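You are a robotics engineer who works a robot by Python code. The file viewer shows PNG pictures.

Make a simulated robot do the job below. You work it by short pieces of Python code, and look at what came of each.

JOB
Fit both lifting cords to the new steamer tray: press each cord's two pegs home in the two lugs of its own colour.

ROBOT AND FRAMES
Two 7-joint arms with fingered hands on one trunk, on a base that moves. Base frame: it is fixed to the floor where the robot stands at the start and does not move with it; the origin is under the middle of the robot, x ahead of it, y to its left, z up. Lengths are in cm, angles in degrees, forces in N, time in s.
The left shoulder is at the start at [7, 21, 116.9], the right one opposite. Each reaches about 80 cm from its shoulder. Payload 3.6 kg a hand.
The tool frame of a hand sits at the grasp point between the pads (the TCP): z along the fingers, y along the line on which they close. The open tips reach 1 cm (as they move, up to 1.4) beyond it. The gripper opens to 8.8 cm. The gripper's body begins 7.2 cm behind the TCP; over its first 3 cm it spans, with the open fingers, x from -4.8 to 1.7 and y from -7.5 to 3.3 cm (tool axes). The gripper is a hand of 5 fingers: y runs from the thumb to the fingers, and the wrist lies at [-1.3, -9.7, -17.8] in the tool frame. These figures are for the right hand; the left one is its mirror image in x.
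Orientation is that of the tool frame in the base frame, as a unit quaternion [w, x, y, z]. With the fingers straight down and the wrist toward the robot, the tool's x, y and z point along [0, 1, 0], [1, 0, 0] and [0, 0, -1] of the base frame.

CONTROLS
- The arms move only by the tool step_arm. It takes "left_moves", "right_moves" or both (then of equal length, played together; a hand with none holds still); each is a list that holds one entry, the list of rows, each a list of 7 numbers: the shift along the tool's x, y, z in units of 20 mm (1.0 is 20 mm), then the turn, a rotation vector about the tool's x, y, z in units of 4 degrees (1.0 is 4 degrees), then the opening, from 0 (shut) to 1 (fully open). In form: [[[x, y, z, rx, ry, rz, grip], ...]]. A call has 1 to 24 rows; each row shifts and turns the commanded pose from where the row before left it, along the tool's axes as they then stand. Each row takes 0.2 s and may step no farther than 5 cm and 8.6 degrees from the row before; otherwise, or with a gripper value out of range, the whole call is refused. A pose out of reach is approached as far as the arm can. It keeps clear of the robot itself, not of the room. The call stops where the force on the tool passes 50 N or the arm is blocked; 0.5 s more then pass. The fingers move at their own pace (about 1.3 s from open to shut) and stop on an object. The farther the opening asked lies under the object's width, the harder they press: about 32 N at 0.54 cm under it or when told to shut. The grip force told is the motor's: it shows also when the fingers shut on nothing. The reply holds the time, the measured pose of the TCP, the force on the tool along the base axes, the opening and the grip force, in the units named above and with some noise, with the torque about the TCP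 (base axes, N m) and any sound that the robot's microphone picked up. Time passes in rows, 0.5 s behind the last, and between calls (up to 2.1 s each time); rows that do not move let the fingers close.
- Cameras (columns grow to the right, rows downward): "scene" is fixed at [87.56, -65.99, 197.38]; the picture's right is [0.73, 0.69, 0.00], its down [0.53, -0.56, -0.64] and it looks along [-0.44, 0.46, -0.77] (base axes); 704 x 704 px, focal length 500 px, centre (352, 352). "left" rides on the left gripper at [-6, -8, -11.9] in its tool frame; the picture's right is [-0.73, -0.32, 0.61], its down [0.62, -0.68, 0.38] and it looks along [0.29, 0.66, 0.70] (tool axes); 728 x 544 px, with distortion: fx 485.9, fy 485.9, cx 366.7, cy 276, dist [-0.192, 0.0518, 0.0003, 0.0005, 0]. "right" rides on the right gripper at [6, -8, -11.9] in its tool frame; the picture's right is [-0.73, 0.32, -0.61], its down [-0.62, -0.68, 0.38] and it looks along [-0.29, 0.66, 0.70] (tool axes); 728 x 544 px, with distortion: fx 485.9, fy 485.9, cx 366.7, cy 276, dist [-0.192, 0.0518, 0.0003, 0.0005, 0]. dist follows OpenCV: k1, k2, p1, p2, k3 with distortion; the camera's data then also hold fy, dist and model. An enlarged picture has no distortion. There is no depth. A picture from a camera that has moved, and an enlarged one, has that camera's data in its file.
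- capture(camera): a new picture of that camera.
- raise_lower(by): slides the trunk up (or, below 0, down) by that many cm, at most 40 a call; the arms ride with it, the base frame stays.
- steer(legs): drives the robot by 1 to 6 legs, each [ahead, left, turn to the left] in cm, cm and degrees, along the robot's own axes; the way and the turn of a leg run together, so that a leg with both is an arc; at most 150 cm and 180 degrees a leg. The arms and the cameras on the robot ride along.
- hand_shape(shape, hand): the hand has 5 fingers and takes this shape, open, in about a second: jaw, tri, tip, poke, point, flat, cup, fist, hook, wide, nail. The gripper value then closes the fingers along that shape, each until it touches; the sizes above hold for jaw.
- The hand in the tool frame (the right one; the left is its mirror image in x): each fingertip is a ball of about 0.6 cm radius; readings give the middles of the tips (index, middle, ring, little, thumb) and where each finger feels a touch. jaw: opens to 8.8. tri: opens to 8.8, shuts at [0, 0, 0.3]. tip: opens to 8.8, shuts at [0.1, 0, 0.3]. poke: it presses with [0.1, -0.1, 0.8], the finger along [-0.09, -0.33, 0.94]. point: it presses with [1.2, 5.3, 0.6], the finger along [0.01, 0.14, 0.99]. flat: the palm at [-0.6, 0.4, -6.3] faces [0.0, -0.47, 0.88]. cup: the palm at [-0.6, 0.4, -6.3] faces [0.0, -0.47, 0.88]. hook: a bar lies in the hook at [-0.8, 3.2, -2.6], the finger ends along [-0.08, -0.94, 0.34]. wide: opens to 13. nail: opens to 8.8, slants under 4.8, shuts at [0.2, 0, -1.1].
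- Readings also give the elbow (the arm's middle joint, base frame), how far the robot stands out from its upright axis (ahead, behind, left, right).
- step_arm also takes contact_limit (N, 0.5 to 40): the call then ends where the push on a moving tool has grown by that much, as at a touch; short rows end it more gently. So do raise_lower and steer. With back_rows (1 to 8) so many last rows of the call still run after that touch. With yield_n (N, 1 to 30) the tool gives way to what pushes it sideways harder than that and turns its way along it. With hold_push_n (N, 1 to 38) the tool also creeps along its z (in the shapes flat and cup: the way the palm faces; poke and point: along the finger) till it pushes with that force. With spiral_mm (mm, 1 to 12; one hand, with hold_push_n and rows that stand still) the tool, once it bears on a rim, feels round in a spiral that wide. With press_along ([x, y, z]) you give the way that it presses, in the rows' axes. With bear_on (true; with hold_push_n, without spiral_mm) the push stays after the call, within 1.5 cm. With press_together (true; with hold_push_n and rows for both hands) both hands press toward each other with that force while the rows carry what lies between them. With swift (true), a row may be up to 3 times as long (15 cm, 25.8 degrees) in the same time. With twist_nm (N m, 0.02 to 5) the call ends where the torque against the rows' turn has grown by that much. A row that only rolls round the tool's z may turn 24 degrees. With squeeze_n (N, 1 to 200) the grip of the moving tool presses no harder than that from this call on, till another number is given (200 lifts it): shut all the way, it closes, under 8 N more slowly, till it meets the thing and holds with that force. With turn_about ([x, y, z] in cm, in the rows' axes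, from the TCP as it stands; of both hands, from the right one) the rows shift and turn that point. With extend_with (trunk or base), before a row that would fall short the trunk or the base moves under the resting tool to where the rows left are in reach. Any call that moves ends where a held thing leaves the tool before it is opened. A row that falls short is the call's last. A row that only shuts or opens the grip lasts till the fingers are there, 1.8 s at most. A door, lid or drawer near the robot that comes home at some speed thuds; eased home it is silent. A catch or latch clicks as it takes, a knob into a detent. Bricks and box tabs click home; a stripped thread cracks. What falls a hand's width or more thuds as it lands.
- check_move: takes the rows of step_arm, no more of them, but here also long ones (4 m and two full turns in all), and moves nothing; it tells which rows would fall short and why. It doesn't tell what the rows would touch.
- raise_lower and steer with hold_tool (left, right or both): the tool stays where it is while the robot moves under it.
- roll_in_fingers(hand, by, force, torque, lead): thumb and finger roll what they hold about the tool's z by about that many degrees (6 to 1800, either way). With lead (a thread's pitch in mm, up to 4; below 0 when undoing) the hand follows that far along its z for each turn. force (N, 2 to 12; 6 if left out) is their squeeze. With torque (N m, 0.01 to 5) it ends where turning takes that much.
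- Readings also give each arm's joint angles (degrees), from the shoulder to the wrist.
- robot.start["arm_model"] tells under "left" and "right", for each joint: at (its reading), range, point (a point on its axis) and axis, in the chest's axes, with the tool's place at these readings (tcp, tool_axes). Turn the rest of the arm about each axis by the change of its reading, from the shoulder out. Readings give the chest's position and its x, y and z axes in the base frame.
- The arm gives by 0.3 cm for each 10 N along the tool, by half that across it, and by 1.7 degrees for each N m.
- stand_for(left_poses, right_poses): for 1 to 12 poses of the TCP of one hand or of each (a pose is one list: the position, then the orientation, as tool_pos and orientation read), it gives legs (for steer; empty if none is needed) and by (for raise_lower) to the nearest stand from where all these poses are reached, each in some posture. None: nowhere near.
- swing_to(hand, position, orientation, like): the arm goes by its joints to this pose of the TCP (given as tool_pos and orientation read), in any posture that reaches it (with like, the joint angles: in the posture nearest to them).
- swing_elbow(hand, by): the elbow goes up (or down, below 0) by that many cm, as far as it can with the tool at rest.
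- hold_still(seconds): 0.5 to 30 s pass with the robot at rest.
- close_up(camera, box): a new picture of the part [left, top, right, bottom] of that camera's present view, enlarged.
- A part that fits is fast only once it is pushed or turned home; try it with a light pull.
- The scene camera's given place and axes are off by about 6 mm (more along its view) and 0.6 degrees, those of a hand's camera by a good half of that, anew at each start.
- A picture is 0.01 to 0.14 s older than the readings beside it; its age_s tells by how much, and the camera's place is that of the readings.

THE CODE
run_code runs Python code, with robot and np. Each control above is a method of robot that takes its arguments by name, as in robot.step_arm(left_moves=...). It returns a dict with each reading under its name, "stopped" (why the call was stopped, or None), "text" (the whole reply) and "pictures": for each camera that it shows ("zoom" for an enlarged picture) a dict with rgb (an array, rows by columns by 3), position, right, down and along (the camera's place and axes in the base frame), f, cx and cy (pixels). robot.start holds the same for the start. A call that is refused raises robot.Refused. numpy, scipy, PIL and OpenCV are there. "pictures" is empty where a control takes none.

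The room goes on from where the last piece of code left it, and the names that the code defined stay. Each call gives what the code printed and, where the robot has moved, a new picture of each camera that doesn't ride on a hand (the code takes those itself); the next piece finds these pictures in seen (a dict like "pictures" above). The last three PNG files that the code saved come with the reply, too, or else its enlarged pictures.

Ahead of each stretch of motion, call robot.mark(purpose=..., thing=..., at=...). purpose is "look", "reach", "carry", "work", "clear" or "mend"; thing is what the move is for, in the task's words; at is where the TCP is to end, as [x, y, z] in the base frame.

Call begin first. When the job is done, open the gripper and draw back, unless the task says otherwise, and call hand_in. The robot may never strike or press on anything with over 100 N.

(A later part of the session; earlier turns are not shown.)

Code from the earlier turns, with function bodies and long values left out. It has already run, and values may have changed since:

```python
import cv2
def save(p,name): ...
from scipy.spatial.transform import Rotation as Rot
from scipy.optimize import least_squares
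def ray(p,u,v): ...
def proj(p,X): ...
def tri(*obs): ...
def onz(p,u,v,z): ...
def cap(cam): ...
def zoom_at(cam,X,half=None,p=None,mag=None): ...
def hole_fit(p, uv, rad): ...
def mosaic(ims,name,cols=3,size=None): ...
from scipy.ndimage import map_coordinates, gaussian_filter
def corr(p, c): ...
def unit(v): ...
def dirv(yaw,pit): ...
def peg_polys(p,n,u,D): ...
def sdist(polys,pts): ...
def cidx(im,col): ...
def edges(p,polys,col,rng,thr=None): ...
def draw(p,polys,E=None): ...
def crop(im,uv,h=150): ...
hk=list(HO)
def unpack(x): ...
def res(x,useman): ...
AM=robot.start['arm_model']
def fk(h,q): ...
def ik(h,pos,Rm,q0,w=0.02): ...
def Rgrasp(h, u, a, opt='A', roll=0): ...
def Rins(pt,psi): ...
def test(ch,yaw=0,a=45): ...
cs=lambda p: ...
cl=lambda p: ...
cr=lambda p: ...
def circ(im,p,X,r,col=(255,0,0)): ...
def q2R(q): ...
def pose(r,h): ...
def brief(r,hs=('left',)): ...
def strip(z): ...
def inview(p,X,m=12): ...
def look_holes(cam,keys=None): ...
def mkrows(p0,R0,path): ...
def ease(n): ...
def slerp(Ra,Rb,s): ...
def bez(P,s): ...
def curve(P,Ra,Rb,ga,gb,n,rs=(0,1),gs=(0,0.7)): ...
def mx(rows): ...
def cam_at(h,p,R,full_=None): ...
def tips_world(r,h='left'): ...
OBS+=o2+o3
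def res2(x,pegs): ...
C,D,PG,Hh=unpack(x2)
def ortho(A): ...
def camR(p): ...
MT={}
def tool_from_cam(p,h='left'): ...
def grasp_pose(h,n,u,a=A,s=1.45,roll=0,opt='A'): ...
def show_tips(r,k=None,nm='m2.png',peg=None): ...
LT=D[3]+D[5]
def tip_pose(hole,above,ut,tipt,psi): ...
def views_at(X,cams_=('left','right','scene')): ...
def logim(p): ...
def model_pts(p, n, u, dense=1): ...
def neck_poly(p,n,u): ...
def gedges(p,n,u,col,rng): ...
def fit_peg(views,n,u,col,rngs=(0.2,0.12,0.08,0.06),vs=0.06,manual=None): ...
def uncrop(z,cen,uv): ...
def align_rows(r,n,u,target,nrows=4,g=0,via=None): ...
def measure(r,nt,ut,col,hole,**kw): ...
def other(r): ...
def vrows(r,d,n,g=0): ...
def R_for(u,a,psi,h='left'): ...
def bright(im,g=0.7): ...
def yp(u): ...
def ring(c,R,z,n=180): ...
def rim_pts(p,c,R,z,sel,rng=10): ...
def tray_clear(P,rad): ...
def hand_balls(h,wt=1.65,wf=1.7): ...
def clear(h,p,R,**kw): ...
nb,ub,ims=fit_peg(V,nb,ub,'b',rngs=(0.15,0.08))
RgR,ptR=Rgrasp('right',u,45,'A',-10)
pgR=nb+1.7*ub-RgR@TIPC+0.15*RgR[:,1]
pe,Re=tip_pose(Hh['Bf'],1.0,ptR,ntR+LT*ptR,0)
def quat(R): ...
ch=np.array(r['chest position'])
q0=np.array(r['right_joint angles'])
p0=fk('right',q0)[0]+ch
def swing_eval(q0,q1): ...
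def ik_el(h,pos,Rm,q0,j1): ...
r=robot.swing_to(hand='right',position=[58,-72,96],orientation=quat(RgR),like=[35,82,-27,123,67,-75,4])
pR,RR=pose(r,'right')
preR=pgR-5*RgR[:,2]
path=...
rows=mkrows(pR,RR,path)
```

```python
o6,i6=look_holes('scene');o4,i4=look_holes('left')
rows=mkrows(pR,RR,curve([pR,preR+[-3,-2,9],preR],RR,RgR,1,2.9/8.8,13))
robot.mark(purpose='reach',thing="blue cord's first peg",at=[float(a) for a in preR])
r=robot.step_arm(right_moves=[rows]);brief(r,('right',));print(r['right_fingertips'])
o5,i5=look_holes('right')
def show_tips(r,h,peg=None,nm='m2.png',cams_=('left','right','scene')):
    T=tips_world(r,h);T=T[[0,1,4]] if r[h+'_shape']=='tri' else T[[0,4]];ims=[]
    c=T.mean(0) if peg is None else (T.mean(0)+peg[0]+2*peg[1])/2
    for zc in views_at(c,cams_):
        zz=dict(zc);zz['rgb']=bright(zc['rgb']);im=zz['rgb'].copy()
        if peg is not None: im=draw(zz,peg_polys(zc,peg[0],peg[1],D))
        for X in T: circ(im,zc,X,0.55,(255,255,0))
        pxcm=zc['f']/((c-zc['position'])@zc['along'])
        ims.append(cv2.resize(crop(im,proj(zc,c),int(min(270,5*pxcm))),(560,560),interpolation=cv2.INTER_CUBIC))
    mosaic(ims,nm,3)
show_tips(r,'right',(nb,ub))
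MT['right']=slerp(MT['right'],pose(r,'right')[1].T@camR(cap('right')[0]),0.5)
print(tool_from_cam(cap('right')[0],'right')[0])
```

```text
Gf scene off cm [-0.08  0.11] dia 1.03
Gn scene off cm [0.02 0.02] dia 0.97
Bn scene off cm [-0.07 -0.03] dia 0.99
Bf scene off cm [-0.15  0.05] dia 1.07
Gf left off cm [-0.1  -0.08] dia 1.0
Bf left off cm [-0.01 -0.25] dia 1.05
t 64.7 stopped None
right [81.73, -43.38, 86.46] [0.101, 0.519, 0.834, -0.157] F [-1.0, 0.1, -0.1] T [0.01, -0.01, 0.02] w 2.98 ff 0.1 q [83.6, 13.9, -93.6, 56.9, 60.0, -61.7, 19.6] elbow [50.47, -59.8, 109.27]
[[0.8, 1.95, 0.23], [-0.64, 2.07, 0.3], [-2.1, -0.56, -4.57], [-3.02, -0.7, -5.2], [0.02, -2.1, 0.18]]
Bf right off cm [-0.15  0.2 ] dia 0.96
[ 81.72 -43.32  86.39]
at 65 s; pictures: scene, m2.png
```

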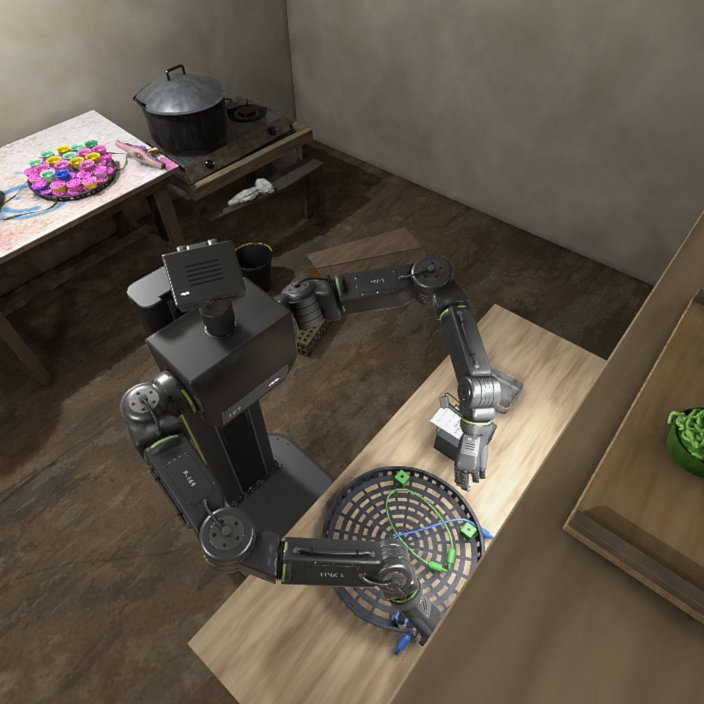

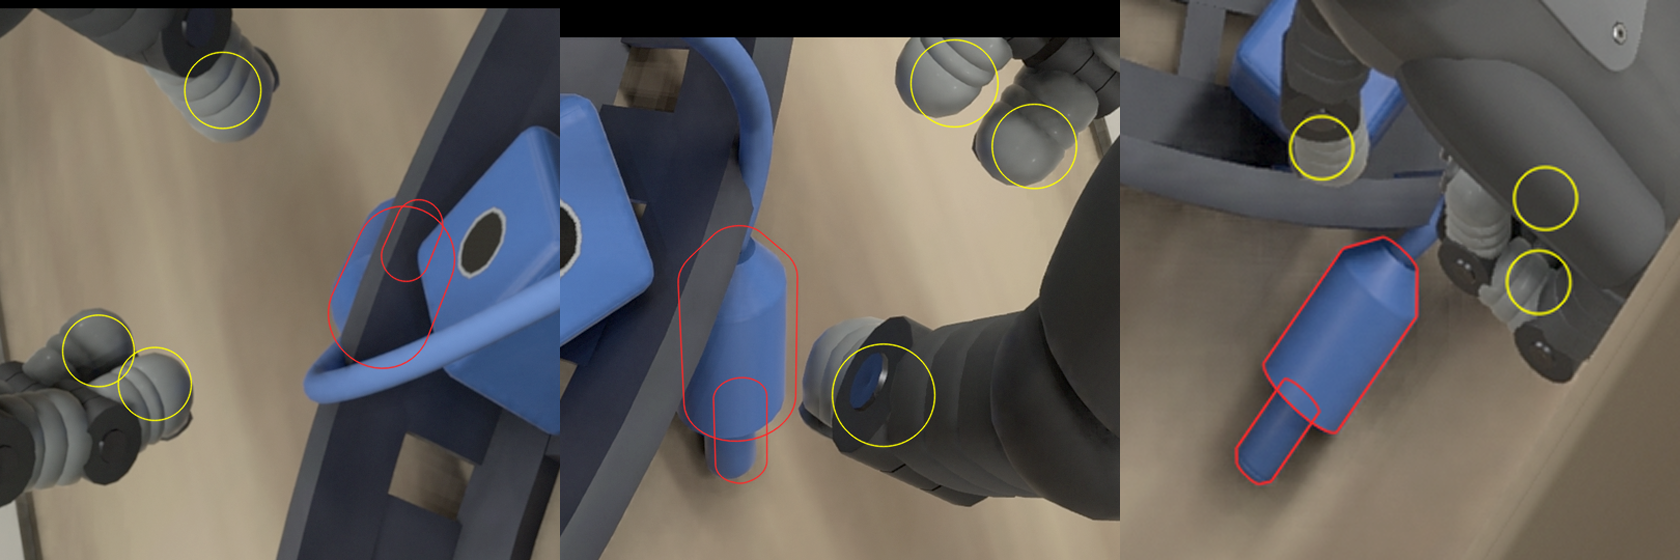

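```python
H0={k:v.copy() for k,v in Hh.items()}
S0={k:onz(cs(z),u_,v_,H0[k][2]) for c,z,k,u_,v_ in OBS if c=='scene'}
def update_holes(o):
    ks=[k for _,_,k,_,_ in o]
    Pn=np.array([H0[k]+onz(cs(z),u_,v_,H0[k][2])-S0[k] for _,z,k,u_,v_ in o])[:,:2];Po=np.array([H0[k][:2] for k in ks])
    if len(ks)<2: return
    a,b=Po-Po.mean(0),Pn-Pn.mean(0);th=np.arctan2((a[:,0]*b[:,1]-a[:,1]*b[:,0]).sum(),(a*b).sum())
    Q=np.array([[np.cos(th),-np.sin(th)],[np.sin(th),np.cos(th)]])
    for k in hk: Hh[k]=np.r_[Q@(H0[k][:2]-Po.mean(0))+Pn.mean(0),H0[k][2]]
    print('tray turn %.2f'%np.degrees(th),{k:(Hh[k]-H0[k])[:2] for k in hk})
Hh={k:v.copy() for k,v in Hh.items()}
update_holes(o6)
pgR=nb+1.7*ub-RgR@np.array([0.05,-0.05,0.17])+0.22*RgR[:,1]
print(pgR,clear('right',pgR,RgR,wt=1.76,wf=1.7))
pR,RR=pose(r,'right')
rows=mkrows(pR,RR,curve([pR,pgR-2.5*RgR[:,2],pgR],RR,RgR,2.3/8.8,2.3/8.8,6))
robot.mark(purpose='reach',thing="blue cord's first peg",at=[float(a) for a in pgR])
r=robot.step_arm(right_moves=[rows],contact_limit=3.5);brief(r,('right',));print(r['right_fingertips'],r.get('right_touch'))
show_tips(r,'right',(nb,ub))
```

```text
tray turn -0.25 {'Gf': array([ 0.03, -0.12]), 'Gn': array([ 0.03, -0.03]), 'Bn': array([-0.08, -0.03]), 'Bf': array([-0.08, -0.12])}
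[ 81.98 -45.2   81.68] {'thumb': 0.05, 'index': 0.34, 'middle': 0.78, 'ring': 3.03, 'little': 4.42, 'cam': 8.54}
t 67.3 stopped None
right [81.96, -45.26, 81.65] [0.101, 0.519, 0.834, -0.157] F [-0.3, 0.5, 0.8] T [0.0, 0.02, -0.02] w 2.09 ff 0.1 q [79.6, 14.3, -95.8, 53.4, 58.9, -55.7, 18.9] elbow [49.83, -59.86, 106.99]
[[0.69, 1.76, 0.44], [-0.66, 1.71, 0.26], [-2.1, -0.56, -4.57], [-3.09, -0.66, -5.17], [0.03, -1.77, 0.29]] None
at 67 s; pictures: scene, m2.png
```

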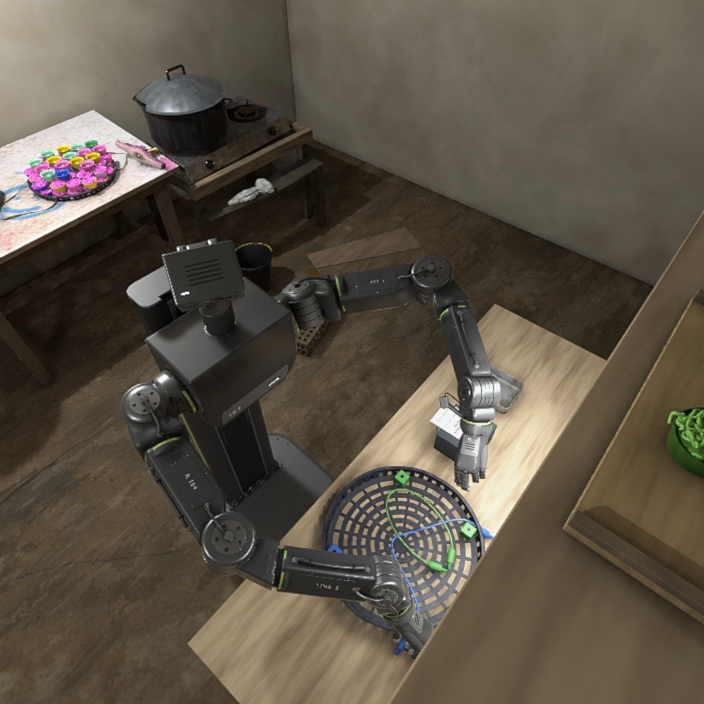

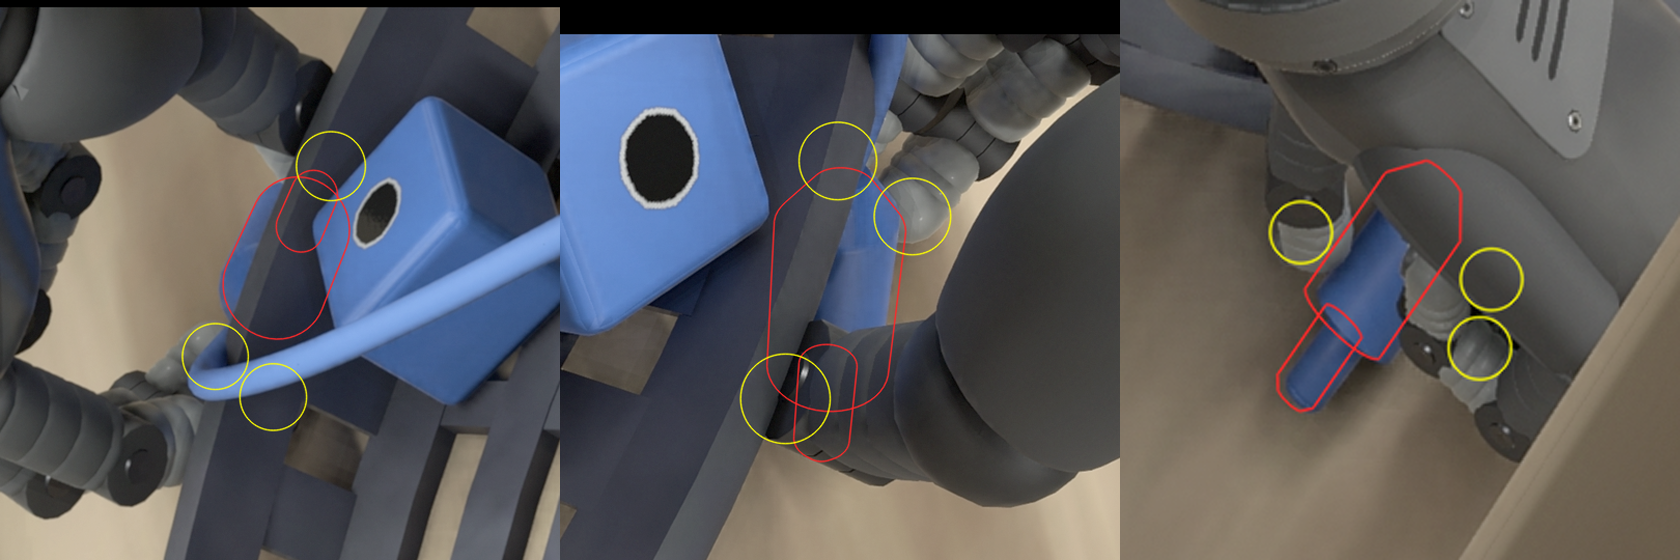

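```python
def fing(r,h): print('tips',[r[h+'_fingertips'][i] for i in (0,1,4)],'touch',r.get(h+'_touch'))
r=robot.step_arm(right_moves=[[[0,0,0,0,0,0,0]]],squeeze_n=12);brief(r,('right',));fing(r,'right')
p,R=pose(r,'right');ntR=np.array([0.05,0,0.17])-1.7*ptR
show_tips(r,'right',(p+R@ntR,R@ptR))
```

```text
t 68.3 stopped None
right [81.95, -45.28, 81.65] [0.101, 0.519, 0.834, -0.157] F [-0.6, 0.5, 1.2] T [0.0, -0.03, -0.01] w 1.02 ff 10.4 q [79.6, 14.3, -95.8, 53.4, 58.9, -55.7, 19.0] elbow [49.83, -59.86, 106.99]
tips [[0.86, 0.9, 0.37], [-0.66, 1.22, 0.28], [-0.01, -1.19, 0.19]] touch [[0.65, 0.73, 0.1], [-0.64, 0.84, 0.32], None, None, [-0.03, -0.79, 0.23]]
at 68 s; pictures: scene, m2.png
```

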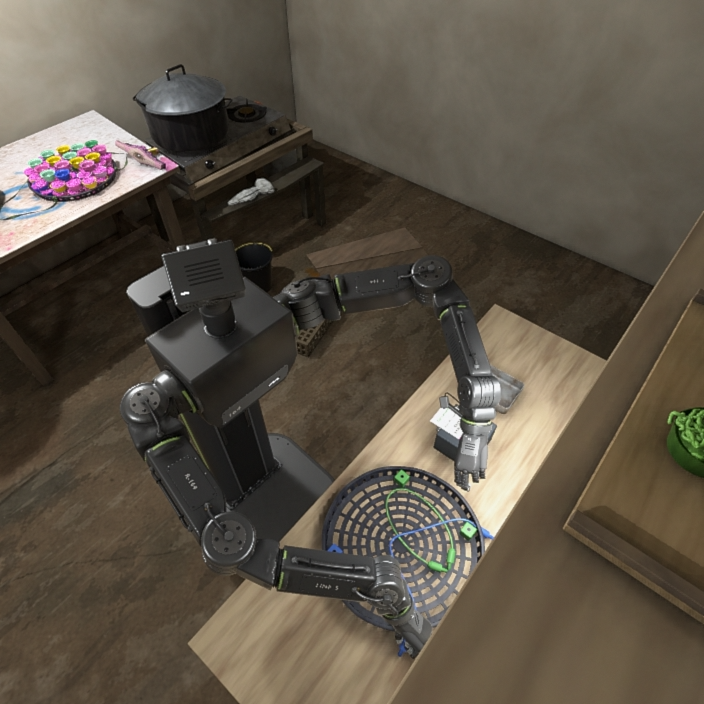

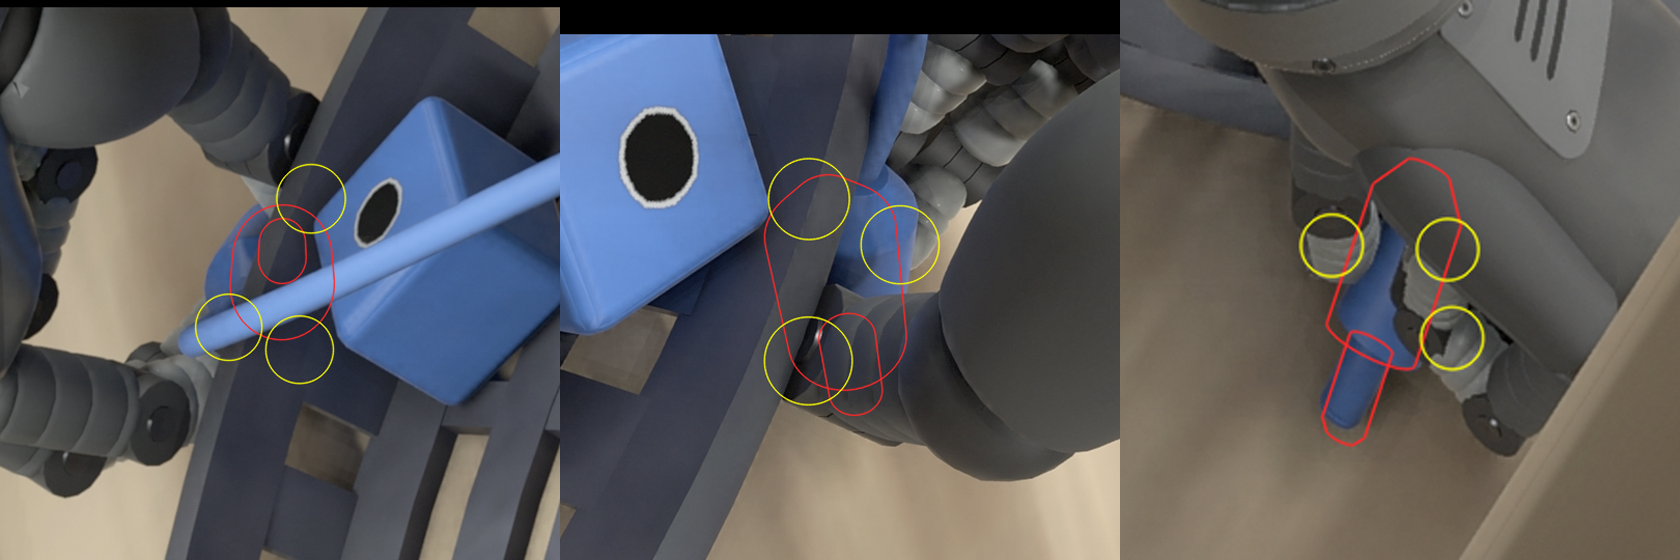

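```python
pR,RR=pose(r,'right')
ntR=np.array([1.15,0,-1.15]);utR=ptR.copy()
pe,Re=tip_pose(Hh['Bf'],1.2,utR,ntR+LT*utR,0)
rows=mkrows(pR,RR,curve([pR,pR+[1.2,-0.6,7],pe+[1,-1,2.5],pe],RR,Re,0,0,14,rs=(0.1,0.95)))
t=robot.check_move(right_moves=[rows])['text'];print(t[:60],mx(rows),pe);assert t.startswith('every row')
robot.mark(purpose='carry',thing="blue cord's first peg",at=[float(a) for a in pe])
r=robot.step_arm(right_moves=[rows]);brief(r,('right',));fing(r,'right')
def measure(r,h,nt,ut,col,hole,**kw):
    p,R=pose(r,h);n0=p+R@nt;u0=R@ut
    V=views_at(n0+2.5*u0);n,u,ims=fit_peg(V,n0,u0,col,**kw);mosaic(ims,'m.png',3)
    print('dir',np.round(u,3).tolist(),'tip-hole',n+LT*u-Hh[hole],'in tool',R.T@(n-p),R.T@u)
    return n,u,R.T@(n-p),R.T@u,V
n2,u2,nt,ut,V=measure(r,'right',ntR,utR,'b','Bf',rngs=(0.45,0.3,0.2,0.12,0.08,0.06))
mosaic([bright(v['rgb']) for v in V],'m2.png',3,size=600)
```

```text
every row is in reach
right fingertips at the last pose, as  (np.float64(1.13), np.float64(7.86)) [ 78.74 -42.14  87.22]
t 71.8 stopped None
right [78.82, -42.01, 87.52] [-0.275, 0.651, 0.654, 0.27] F [0.0, 0.9, -0.2] T [0.02, 0.02, 0.01] w 0.91 ff 12.4 q [63.3, 35.9, -72.3, 75.0, 80.4, -30.6, 45.5] elbow [43.9, -70.91, 102.45]
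tips [[0.74, 0.79, 0.31], [-0.66, 1.22, 0.28], [-0.01, -1.1, 0.18]] touch [[0.62, 0.7, 0.09], [-0.59, 0.81, 0.29], None, None, [-0.11, -0.83, 0.24]]
view shifts [ 0.1  -0.14 -0.02 -0.02  0.14  0.05]
dir [-0.112, 0.242, -0.964] tip-hole [-0.2   0.67  1.46] in tool [ 0.61  0.23 -1.4 ] [-0.51 -0.11  0.85]
at 72 s; pictures: scene, m.png, m2.png
```

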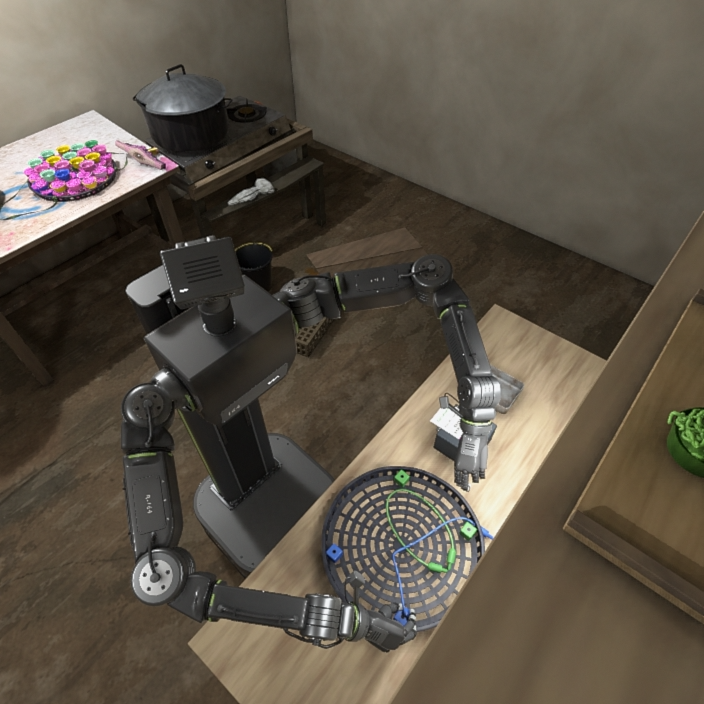

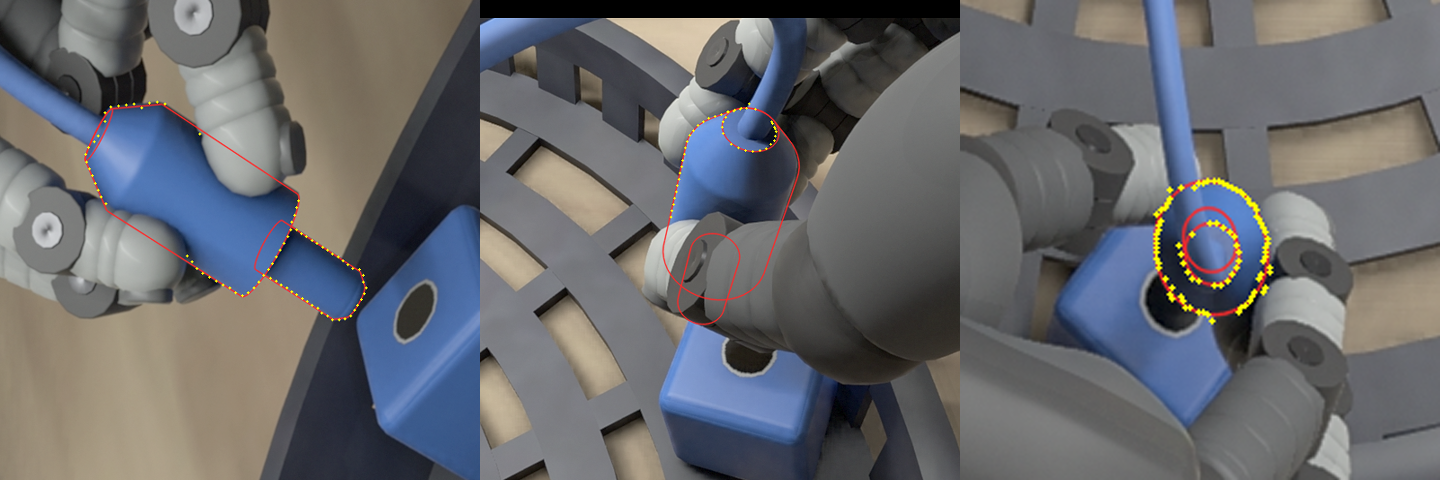

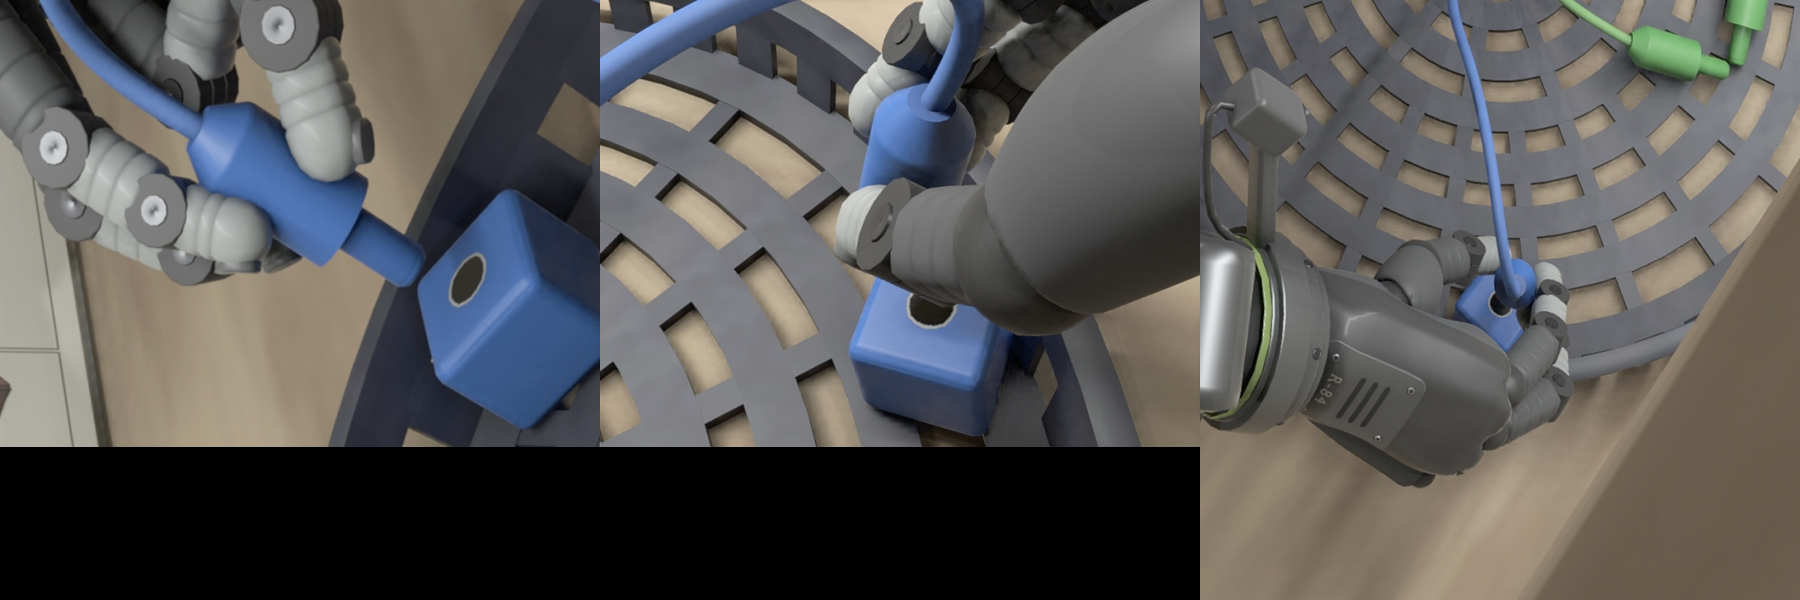

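```python
RH=0.5
def anchor(z,key,Hc=None):
    Hc=Hh[key] if Hc is None else Hc
    if not inview(z,Hc,10): return z,None
    pxcm=z['f']/((Hc-z['position'])@z['along'])
    im=gaussian_filter(z['rgb'].astype(float),(0.6,0.6,0));mn=im.min(2)
    w=max(2,0.07*pxcm);ridge=(gaussian_filter(mn,w*0.45)-gaussian_filter(mn,w*1.3))/(gaussian_filter(mn,w*1.3)+15)
    I=cidx(z['rgb'],key[0].lower())
    P,_=ring(Hc,RH-0.02,Hc[2],60);q=proj(z,P);qo=proj(z,ring(Hc,RH+0.15,Hc[2],60)[0]);qi=proj(z,ring(Hc,RH-0.15,Hc[2],60)[0])
    def smp(A,q): return map_coordinates(A,[q[:,1],q[:,0]],order=1,mode='nearest')
    def sc(d): return (np.clip(smp(ridge,q+d),0,0.3)*(smp(I,qo+d)>0.15)).sum()
    g=np.arange(-0.45,0.451,0.02)*pxcm;S=np.array([[sc(np.array([a,b])) for a in g] for b in g]);j,i=np.unravel_index(S.argmax(),S.shape)
    d=np.array([g[i],g[j]]);g2=np.arange(-0.02,0.021,0.005)*pxcm
    d=max((d+[a,b] for a in g2 for b in g2),key=sc)
    good=((smp(ridge,q+d)>0.04)&(smp(I,qo+d)>0.15)).mean()
    zz=dict(z)
    if good>0.25: zz['cx']=z['cx']+d[0];zz['cy']=z['cy']+d[1]
    return zz,(np.round(d/pxcm,2).tolist(),round(float(good),2))
def measure(r,h,nt,ut,col,hole,**kw):
    p,R=pose(r,h);n0=p+R@nt;u0=R@ut
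    V=[];
    for z in views_at(n0+3*u0):
        zz,info=anchor(z,hole);V.append(zz);print('anchor',info,end='; ')
    n,u,ims=fit_peg(V,n0,u0,col,**kw)
    for z,im in zip(V,ims):
        h_=int(min(3.6*z['f']/((n+1.8*u-z['position'])@z['along']),270));c=np.round(proj(z,n+2.6*u))
        for q in proj(z,ring(Hh[hole],RH,Hh[hole][2],16)[0]): cv2.circle(im,tuple(np.round((q-c)*240/h_+240).astype(int)),1,(0,255,0),-1)
    mosaic(ims,'m.png',3)
    print('dir',np.round(u,3).tolist(),'tip-hole',n+LT*u-Hh[hole],'in tool',R.T@(n-p),R.T@u)
    return n,u,R.T@(n-p),R.T@u,V
n2,u2,nt,ut,V=measure(r,'right',nt,ut,'b','Bf',rngs=(0.25,0.15,0.08,0.06))
```

```text
anchor ([0.19, -0.32], 1.0); anchor ([0.0, -0.02], 0.6); anchor ([-0.02, 0.02], 0.67); view shifts [-0.04 -0.01  0.01  0.06  0.04  0.01]
dir [-0.102, 0.244, -0.964] tip-hole [-0.05  0.75  1.42] in tool [ 0.63  0.33 -1.33] [-0.51 -0.1   0.85]
at 72 s; pictures: m.png
```

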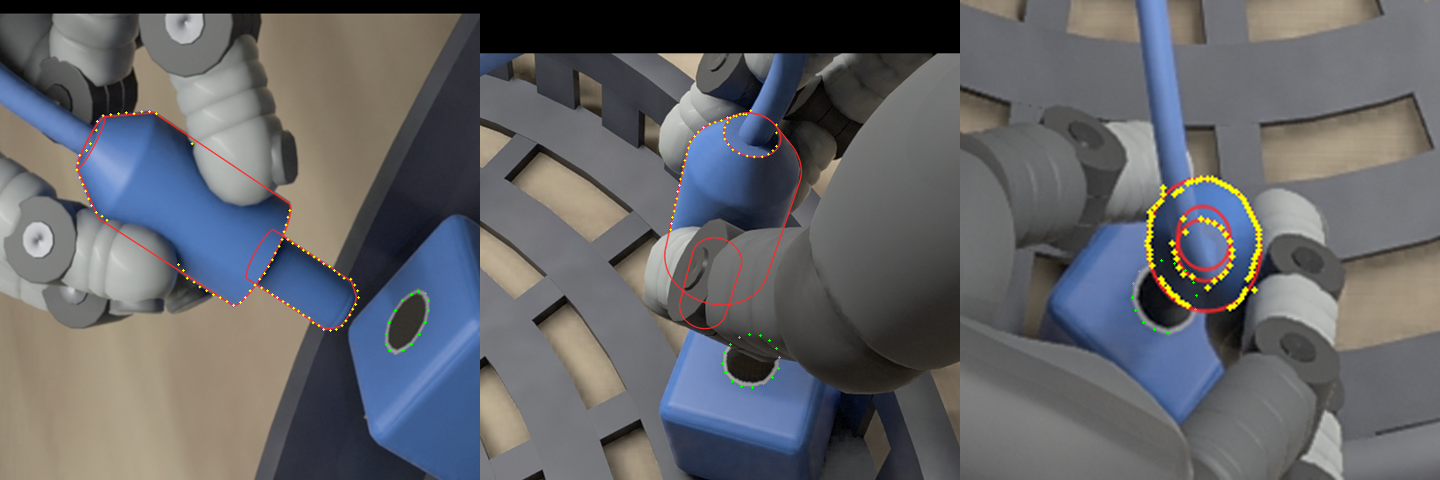

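```python
def align_path(r,h,n,u,target,nrows=4,g=0):
    p,R=pose(r,h);tip=n+LT*u
    ax=np.cross(u,[0,0,-1.]);rv=unit(ax)*np.arcsin(np.linalg.norm(ax))
    path=[]
    for s in ease(nrows):
        k=min(1,s*1.15);d=Rot.from_rotvec(rv*k).as_matrix()
        t=tip+(target-tip)*np.array([k,k,s])
        path.append((t+d@(p-tip),d@R,g))
    return p,R,path
p,R,path=align_path(r,'right',n2,u2,Hh['Bf']+[0,0,0.25],5);rows=mkrows(p,R,path);print(mx(rows))
robot.mark(purpose='carry',thing="blue cord's first peg",at=[float(a) for a in path[-1][0]])
r=robot.step_arm(right_moves=[rows]);brief(r,('right',));fing(r,'right')
n2,u2,nt,ut,V=measure(r,'right',nt,ut,'b','Bf',rngs=(0.25,0.15,0.08,0.06))
```

```text
(np.float64(0.31), np.float64(4.63))
t 73.3 stopped None
right [78.55, -42.05, 86.22] [-0.155, 0.666, 0.695, 0.222] F [-0.1, 0.1, 0.0] T [-0.01, 0.0, -0.03] w 0.9 ff 11.7 q [65.2, 35.6, -76.1, 81.0, 54.9, -35.6, 60.6] elbow [44.48, -70.35, 102.56]
tips [[0.74, 0.79, 0.31], [-0.8, 1.19, 0.34], [-0.01, -1.1, 0.18]] touch [[0.59, 0.61, 0.13], [-0.58, 0.91, 0.18], None, None, [-0.06, -0.72, 0.23]]
anchor ([0.22, -0.33], 0.78); anchor ([0.09, 0.01], 0.33); anchor ([-0.39, -0.22], 0.23); view shifts [-0.05  0.01 -0.01  0.05  0.01  0.01]
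dir [-0.009, 0.066, -0.998] tip-hole [-0.01  0.26  0.21] in tool [ 0.7   0.39 -1.44] [-0.45 -0.11  0.88]
at 73 s; pictures: scene, m.png
```

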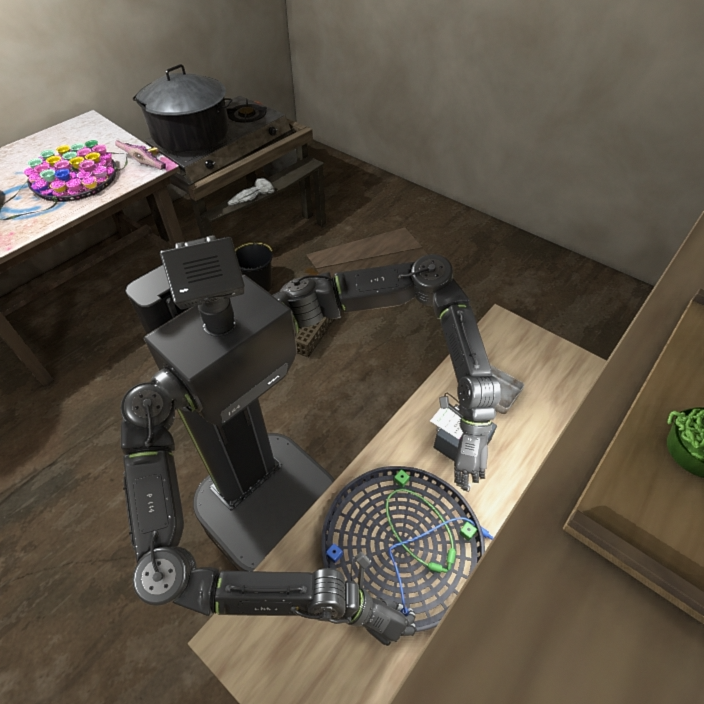

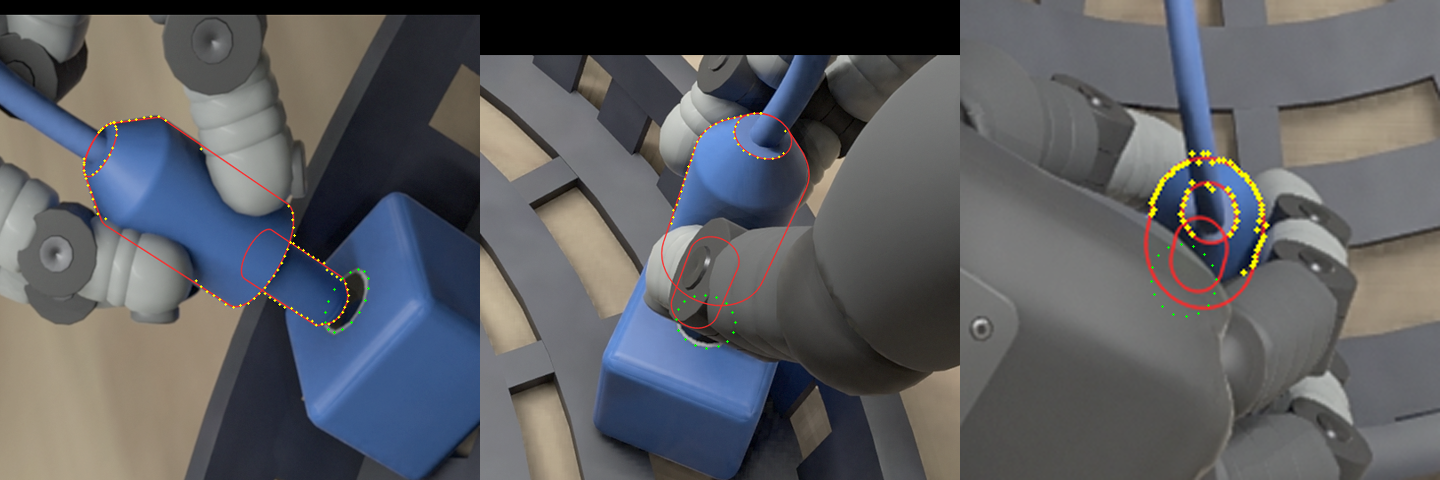

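```python
def enter(r,h,n,u,hole,bias=(0,0),depth=0.6,lim=4):
    tg=Hh[hole]+[bias[0],bias[1],0.12]
    p,R,path=align_path(r,h,n,u,tg,2)
    k=int(np.ceil((depth+0.12)/0.2))
    pe,Re,_=path[-1];path+=[(pe-[0,0,(depth+0.12)*(i+1)/k],Re,0) for i in range(k)]
    return mkrows(p,R,path),path[-1][0]
rows,pe=enter(r,'right',n2,u2,'Bf',bias=(0,-0.03))
robot.mark(purpose='work',thing="blue cord's first peg",at=[float(a) for a in pe])
r=robot.step_arm(right_moves=[rows],contact_limit=4);brief(r,('right',));fing(r,'right');other(r)
n2,u2,nt,ut,V=measure(r,'right',nt,ut,'b','Bf',rngs=(0.25,0.15,0.08,0.06))
```

```text
t 74.9 stopped None
right [78.45, -42.06, 85.55] [-0.13, 0.669, 0.702, 0.204] F [-0.5, -0.2, 2.0] T [-0.02, 0.0, 0.01] w 1.0 ff 11.9 q [65.3, 34.8, -76.7, 81.3, 50.7, -37.9, 61.9] elbow [44.49, -70.24, 103.12]
tips [[0.74, 0.79, 0.31], [-0.65, 1.15, 0.26], [-0.01, -1.1, 0.18]] touch [[0.65, 0.71, 0.17], [-0.56, 0.92, 0.33], None, None, [-0.11, -0.71, 0.17]]
['clock: 74.9']
anchor ([0.21, -0.33], 0.72); anchor ([-0.15, -0.47], 0.33); anchor ([0.02, -0.22], 0.23); view shifts [-0.04 -0.02 -0.07  0.02 -0.02  0.04]
dir [-0.015, 0.044, -0.999] tip-hole [-0.09  0.21 -0.42] in tool [ 0.67  0.46 -1.48] [-0.42 -0.13  0.9 ]
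at 75 s; pictures: scene, m.png
```

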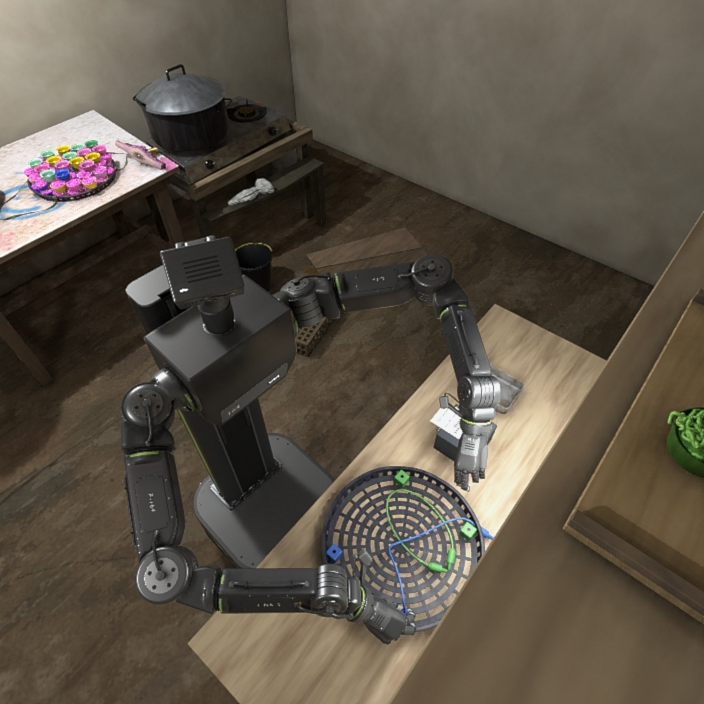

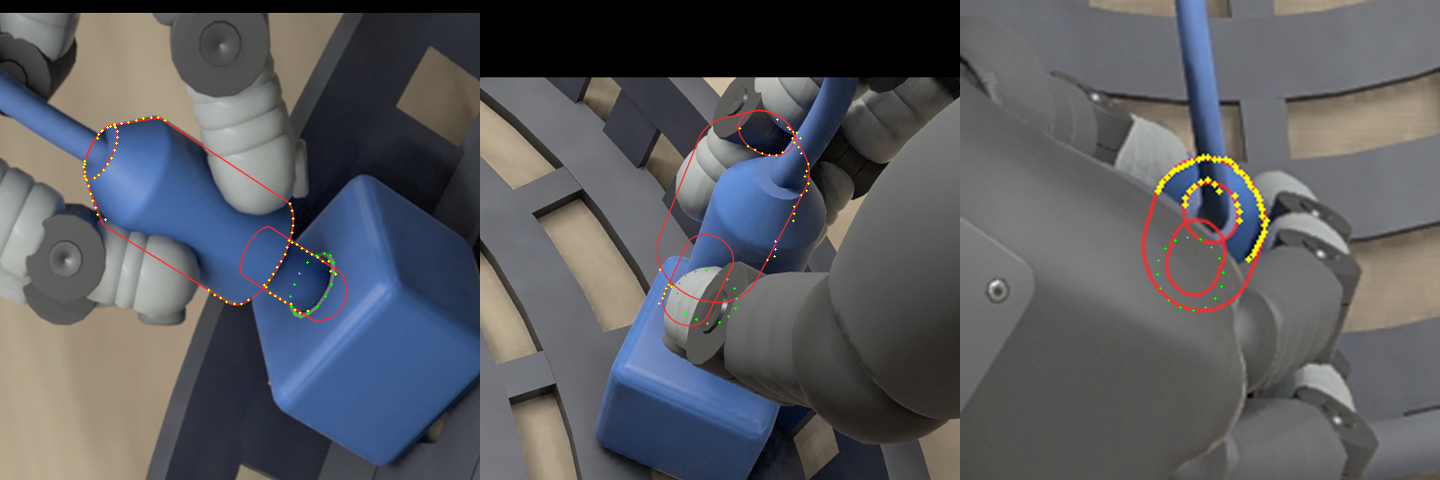

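```python
import inspect
_anchor=anchor
def anchor(z,key,Hc=None):
    zz,info=_anchor(z,key,Hc)
    return (zz,info) if info and info[1]>0.55 else (z,('no',info))
n2,u2,nt,ut,V=measure(r,'right',np.array([0.7,0.39,-1.44]),unit([-0.43,-0.11,0.89]),'b','Bf',rngs=(0.25,0.15,0.08,0.06))
def vrows(r,h,d,n,g=0):
    p,R=pose(r,h);v=R.T@np.array(d,float)/n/2
    return [[*map(float,v),0,0,0,g]]*n
p,R=pose(r,'right')
robot.mark(purpose='work',thing="blue cord's first peg",at=[float(a) for a in p-[0,0,1.1]])
r=robot.step_arm(right_moves=[[[0,0,0,0,0,0,0]]+vrows(r,'right',[0,0,-0.75],6)],contact_limit=12,squeeze_n=22);brief(r,('right',));fing(r,'right');other(r)
n2,u2,nt,ut,V=measure(r,'right',nt,ut,'b','Bf',rngs=(0.3,0.15,0.08,0.06))
```

```text
anchor ([0.21, -0.33], 0.72); anchor ('no', ([-0.15, -0.47], 0.33)); anchor ('no', ([0.06, -0.18], 0.22)); view shifts [-0.03 -0.01 -0.05  0.02 -0.01  0.02]
dir [-0.013, 0.043, -0.999] tip-hole [-0.07  0.19 -0.42] in tool [ 0.66  0.47 -1.49] [-0.42 -0.12  0.9 ]
t 76.7 stopped None
right [78.49, -42.19, 84.94] [-0.131, 0.669, 0.702, 0.204] F [-0.4, 0.3, 5.3] T [-0.02, 0.02, 0.0] w 0.85 ff 22.3 q [64.7, 34.6, -76.8, 80.5, 50.7, -37.0, 61.5] elbow [44.63, -70.04, 102.54]
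tips [[0.57, 0.64, 0.19], [-0.52, 1.34, 0.33], [0.08, -0.96, 0.03]] touch [[0.56, 0.66, 0.1], [-0.52, 1.01, 0.31], None, None, [0.0, -0.55, 0.2]]
['clock: 76.7']
anchor ([0.18, -0.32], 0.75); anchor ('no', ([-0.17, -0.28], 0.35)); anchor ('no', ([0.11, -0.47], 0.27)); view shifts [-0.03  0.01  0.04  0.07  0.05 -0.03]
dir [-0.041, 0.069, -0.997] tip-hole [-0.04  0.01 -0.97] in tool [ 0.53  0.59 -1.6 ] [-0.39 -0.15  0.91]
at 77 s; pictures: scene, m.png
```

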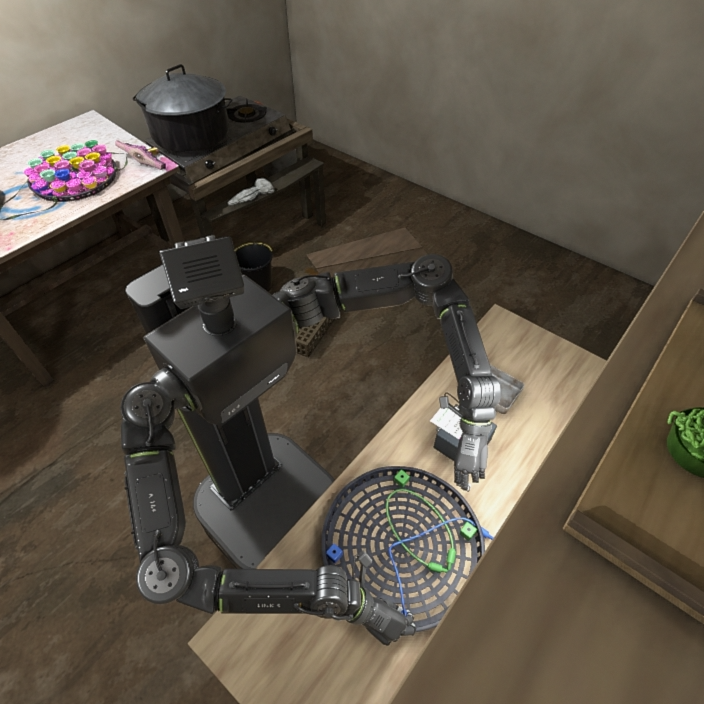

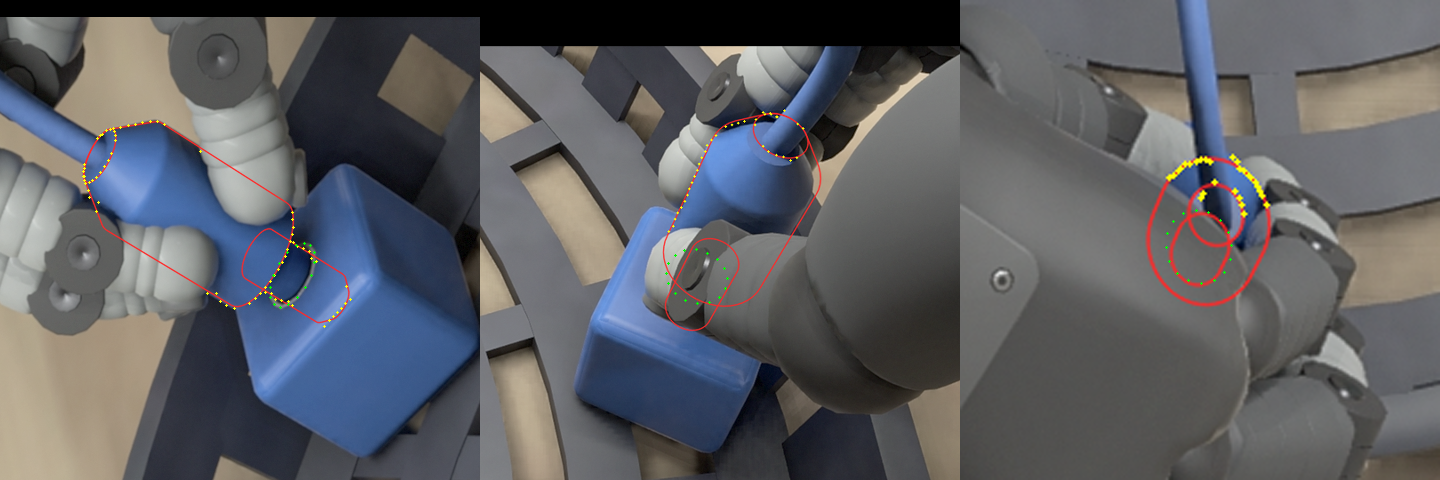

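```python
r=robot.step_arm(right_moves=[vrows(r,'right',[-0.04,0.03,-1.0],7)],contact_limit=11);brief(r,('right',));fing(r,'right');other(r)
n2,u2,nt,ut,V=measure(r,'right',nt,ut,'b','Bf',rngs=(0.3,0.15,0.08,0.06))
```

```text
t 78.8 stopped stopped in row 7 (right hand): the force on the tool changed by as much as was asked; the commanded pose now lies on the row's line, as far along as the tool got
right [78.63, -42.05, 84.77] [-0.13, 0.669, 0.703, 0.204] F [-2.0, 2.3, 5.0] T [-0.08, -0.02, -0.01] w 0.86 ff 22.2 q [64.3, 34.2, -76.5, 80.0, 50.4, -36.9, 61.3] elbow [44.68, -70.08, 102.44]
tips [[0.7, 0.54, 0.19], [-0.82, 1.1, 0.23], [0.28, -0.99, 0.09]] touch [[0.75, 0.59, -0.22], [-0.77, 0.88, 0.23], None, None, [0.06, -0.61, 0.09]]
['clock: 78.8', "stopped in row 7 (right hand): the force on the tool changed by as much as was asked; the commanded pose now lies on the row's line, as far along as the tool got"]
anchor ([0.19, -0.31], 0.93); anchor ('no', ([0.47, -0.46], 0.08)); anchor ('no', ([0.17, -0.47], 0.28)); view shifts [-0.05 -0.03 -0.06  0.05  0.02  0.04]
dir [-0.043, 0.029, -0.999] tip-hole [-0.05 -0.02 -1.09] in tool [ 0.57  0.45 -1.66] [-0.43 -0.15  0.89]
at 79 s; pictures: scene, m.png
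```

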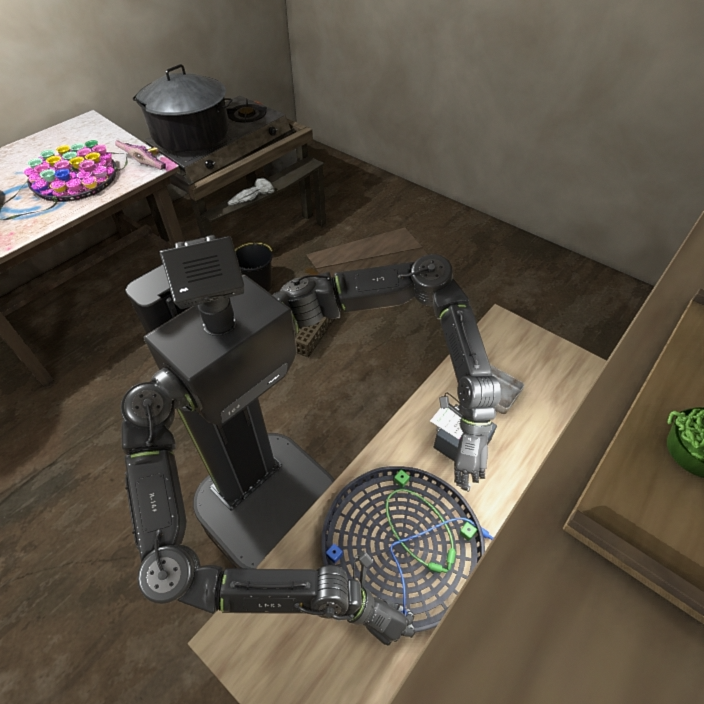

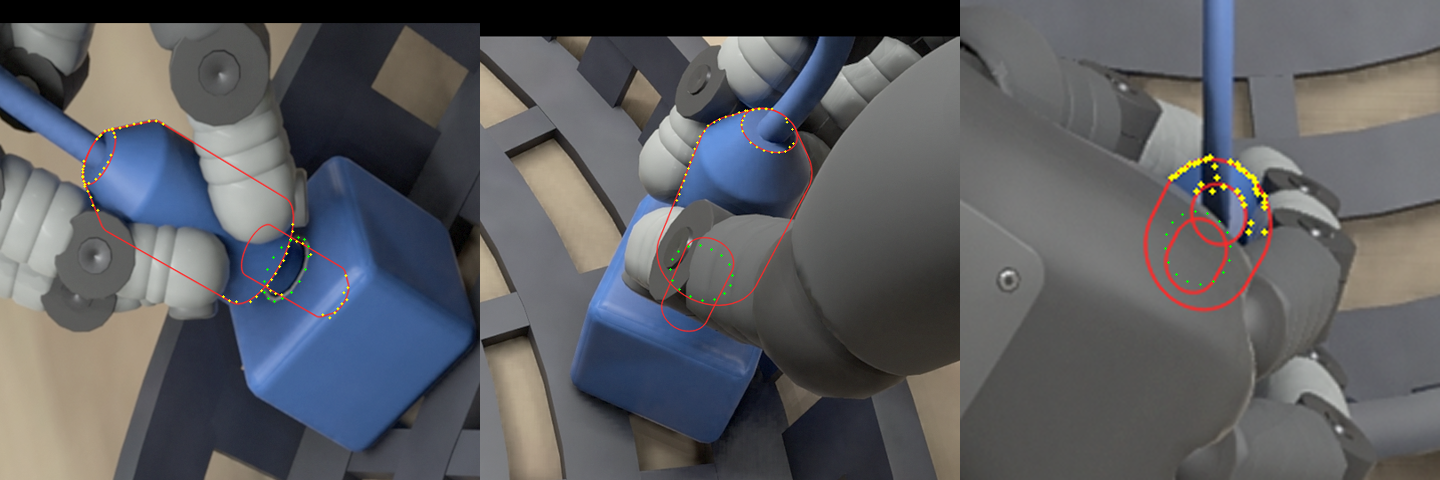

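```python
p,R=pose(r,'right')
robot.mark(purpose='mend',thing="blue cord's first peg",at=[float(a) for a in p+[0,-0.4,0.15]])
r=robot.step_arm(right_moves=[vrows(r,'right',[0,-0.3,0.1],3,g=2.0/8.8)]);brief(r,('right',));fing(r,'right');other(r)
p,R=pose(r,'right')
n2,u2,nt,ut,V=measure(r,'right',R.T@(n2-p),R.T@u2,'b','Bf',rngs=(0.4,0.25,0.15,0.08,0.06))
mosaic([bright(v['rgb']) for v in V],'m2.png',3,size=600)
```

```text
t 80.1 stopped None
right [78.56, -42.52, 84.55] [-0.131, 0.669, 0.703, 0.203] F [-0.2, -0.2, -0.5] T [0.01, 0.0, 0.03] w 1.89 ff 0.1 q [64.2, 34.8, -76.5, 80.4, 50.7, -36.8, 61.0] elbow [44.39, -70.02, 102.26]
tips [[0.84, 1.17, 0.29], [-0.96, 1.55, 0.23], [0.32, -1.4, 0.22]] touch [[0.57, 0.88, 0.09], None, None, None, None]
['clock: 80.1']
anchor ([0.18, -0.36], 0.85); anchor ('no', ([-0.26, 0.14], 0.33)); anchor ('no', ([-0.46, 0.19], 0.22)); view shifts [-0.05  0.05  0.06  0.07 -0.   -0.05]
dir [0.006, 0.034, -0.999] tip-hole [ 0.02 -0.08 -1.09] in tool [ 1.03  0.4  -1.69] [-0.43 -0.1   0.9 ]
at 81 s; pictures: scene, m.png, m2.png
```

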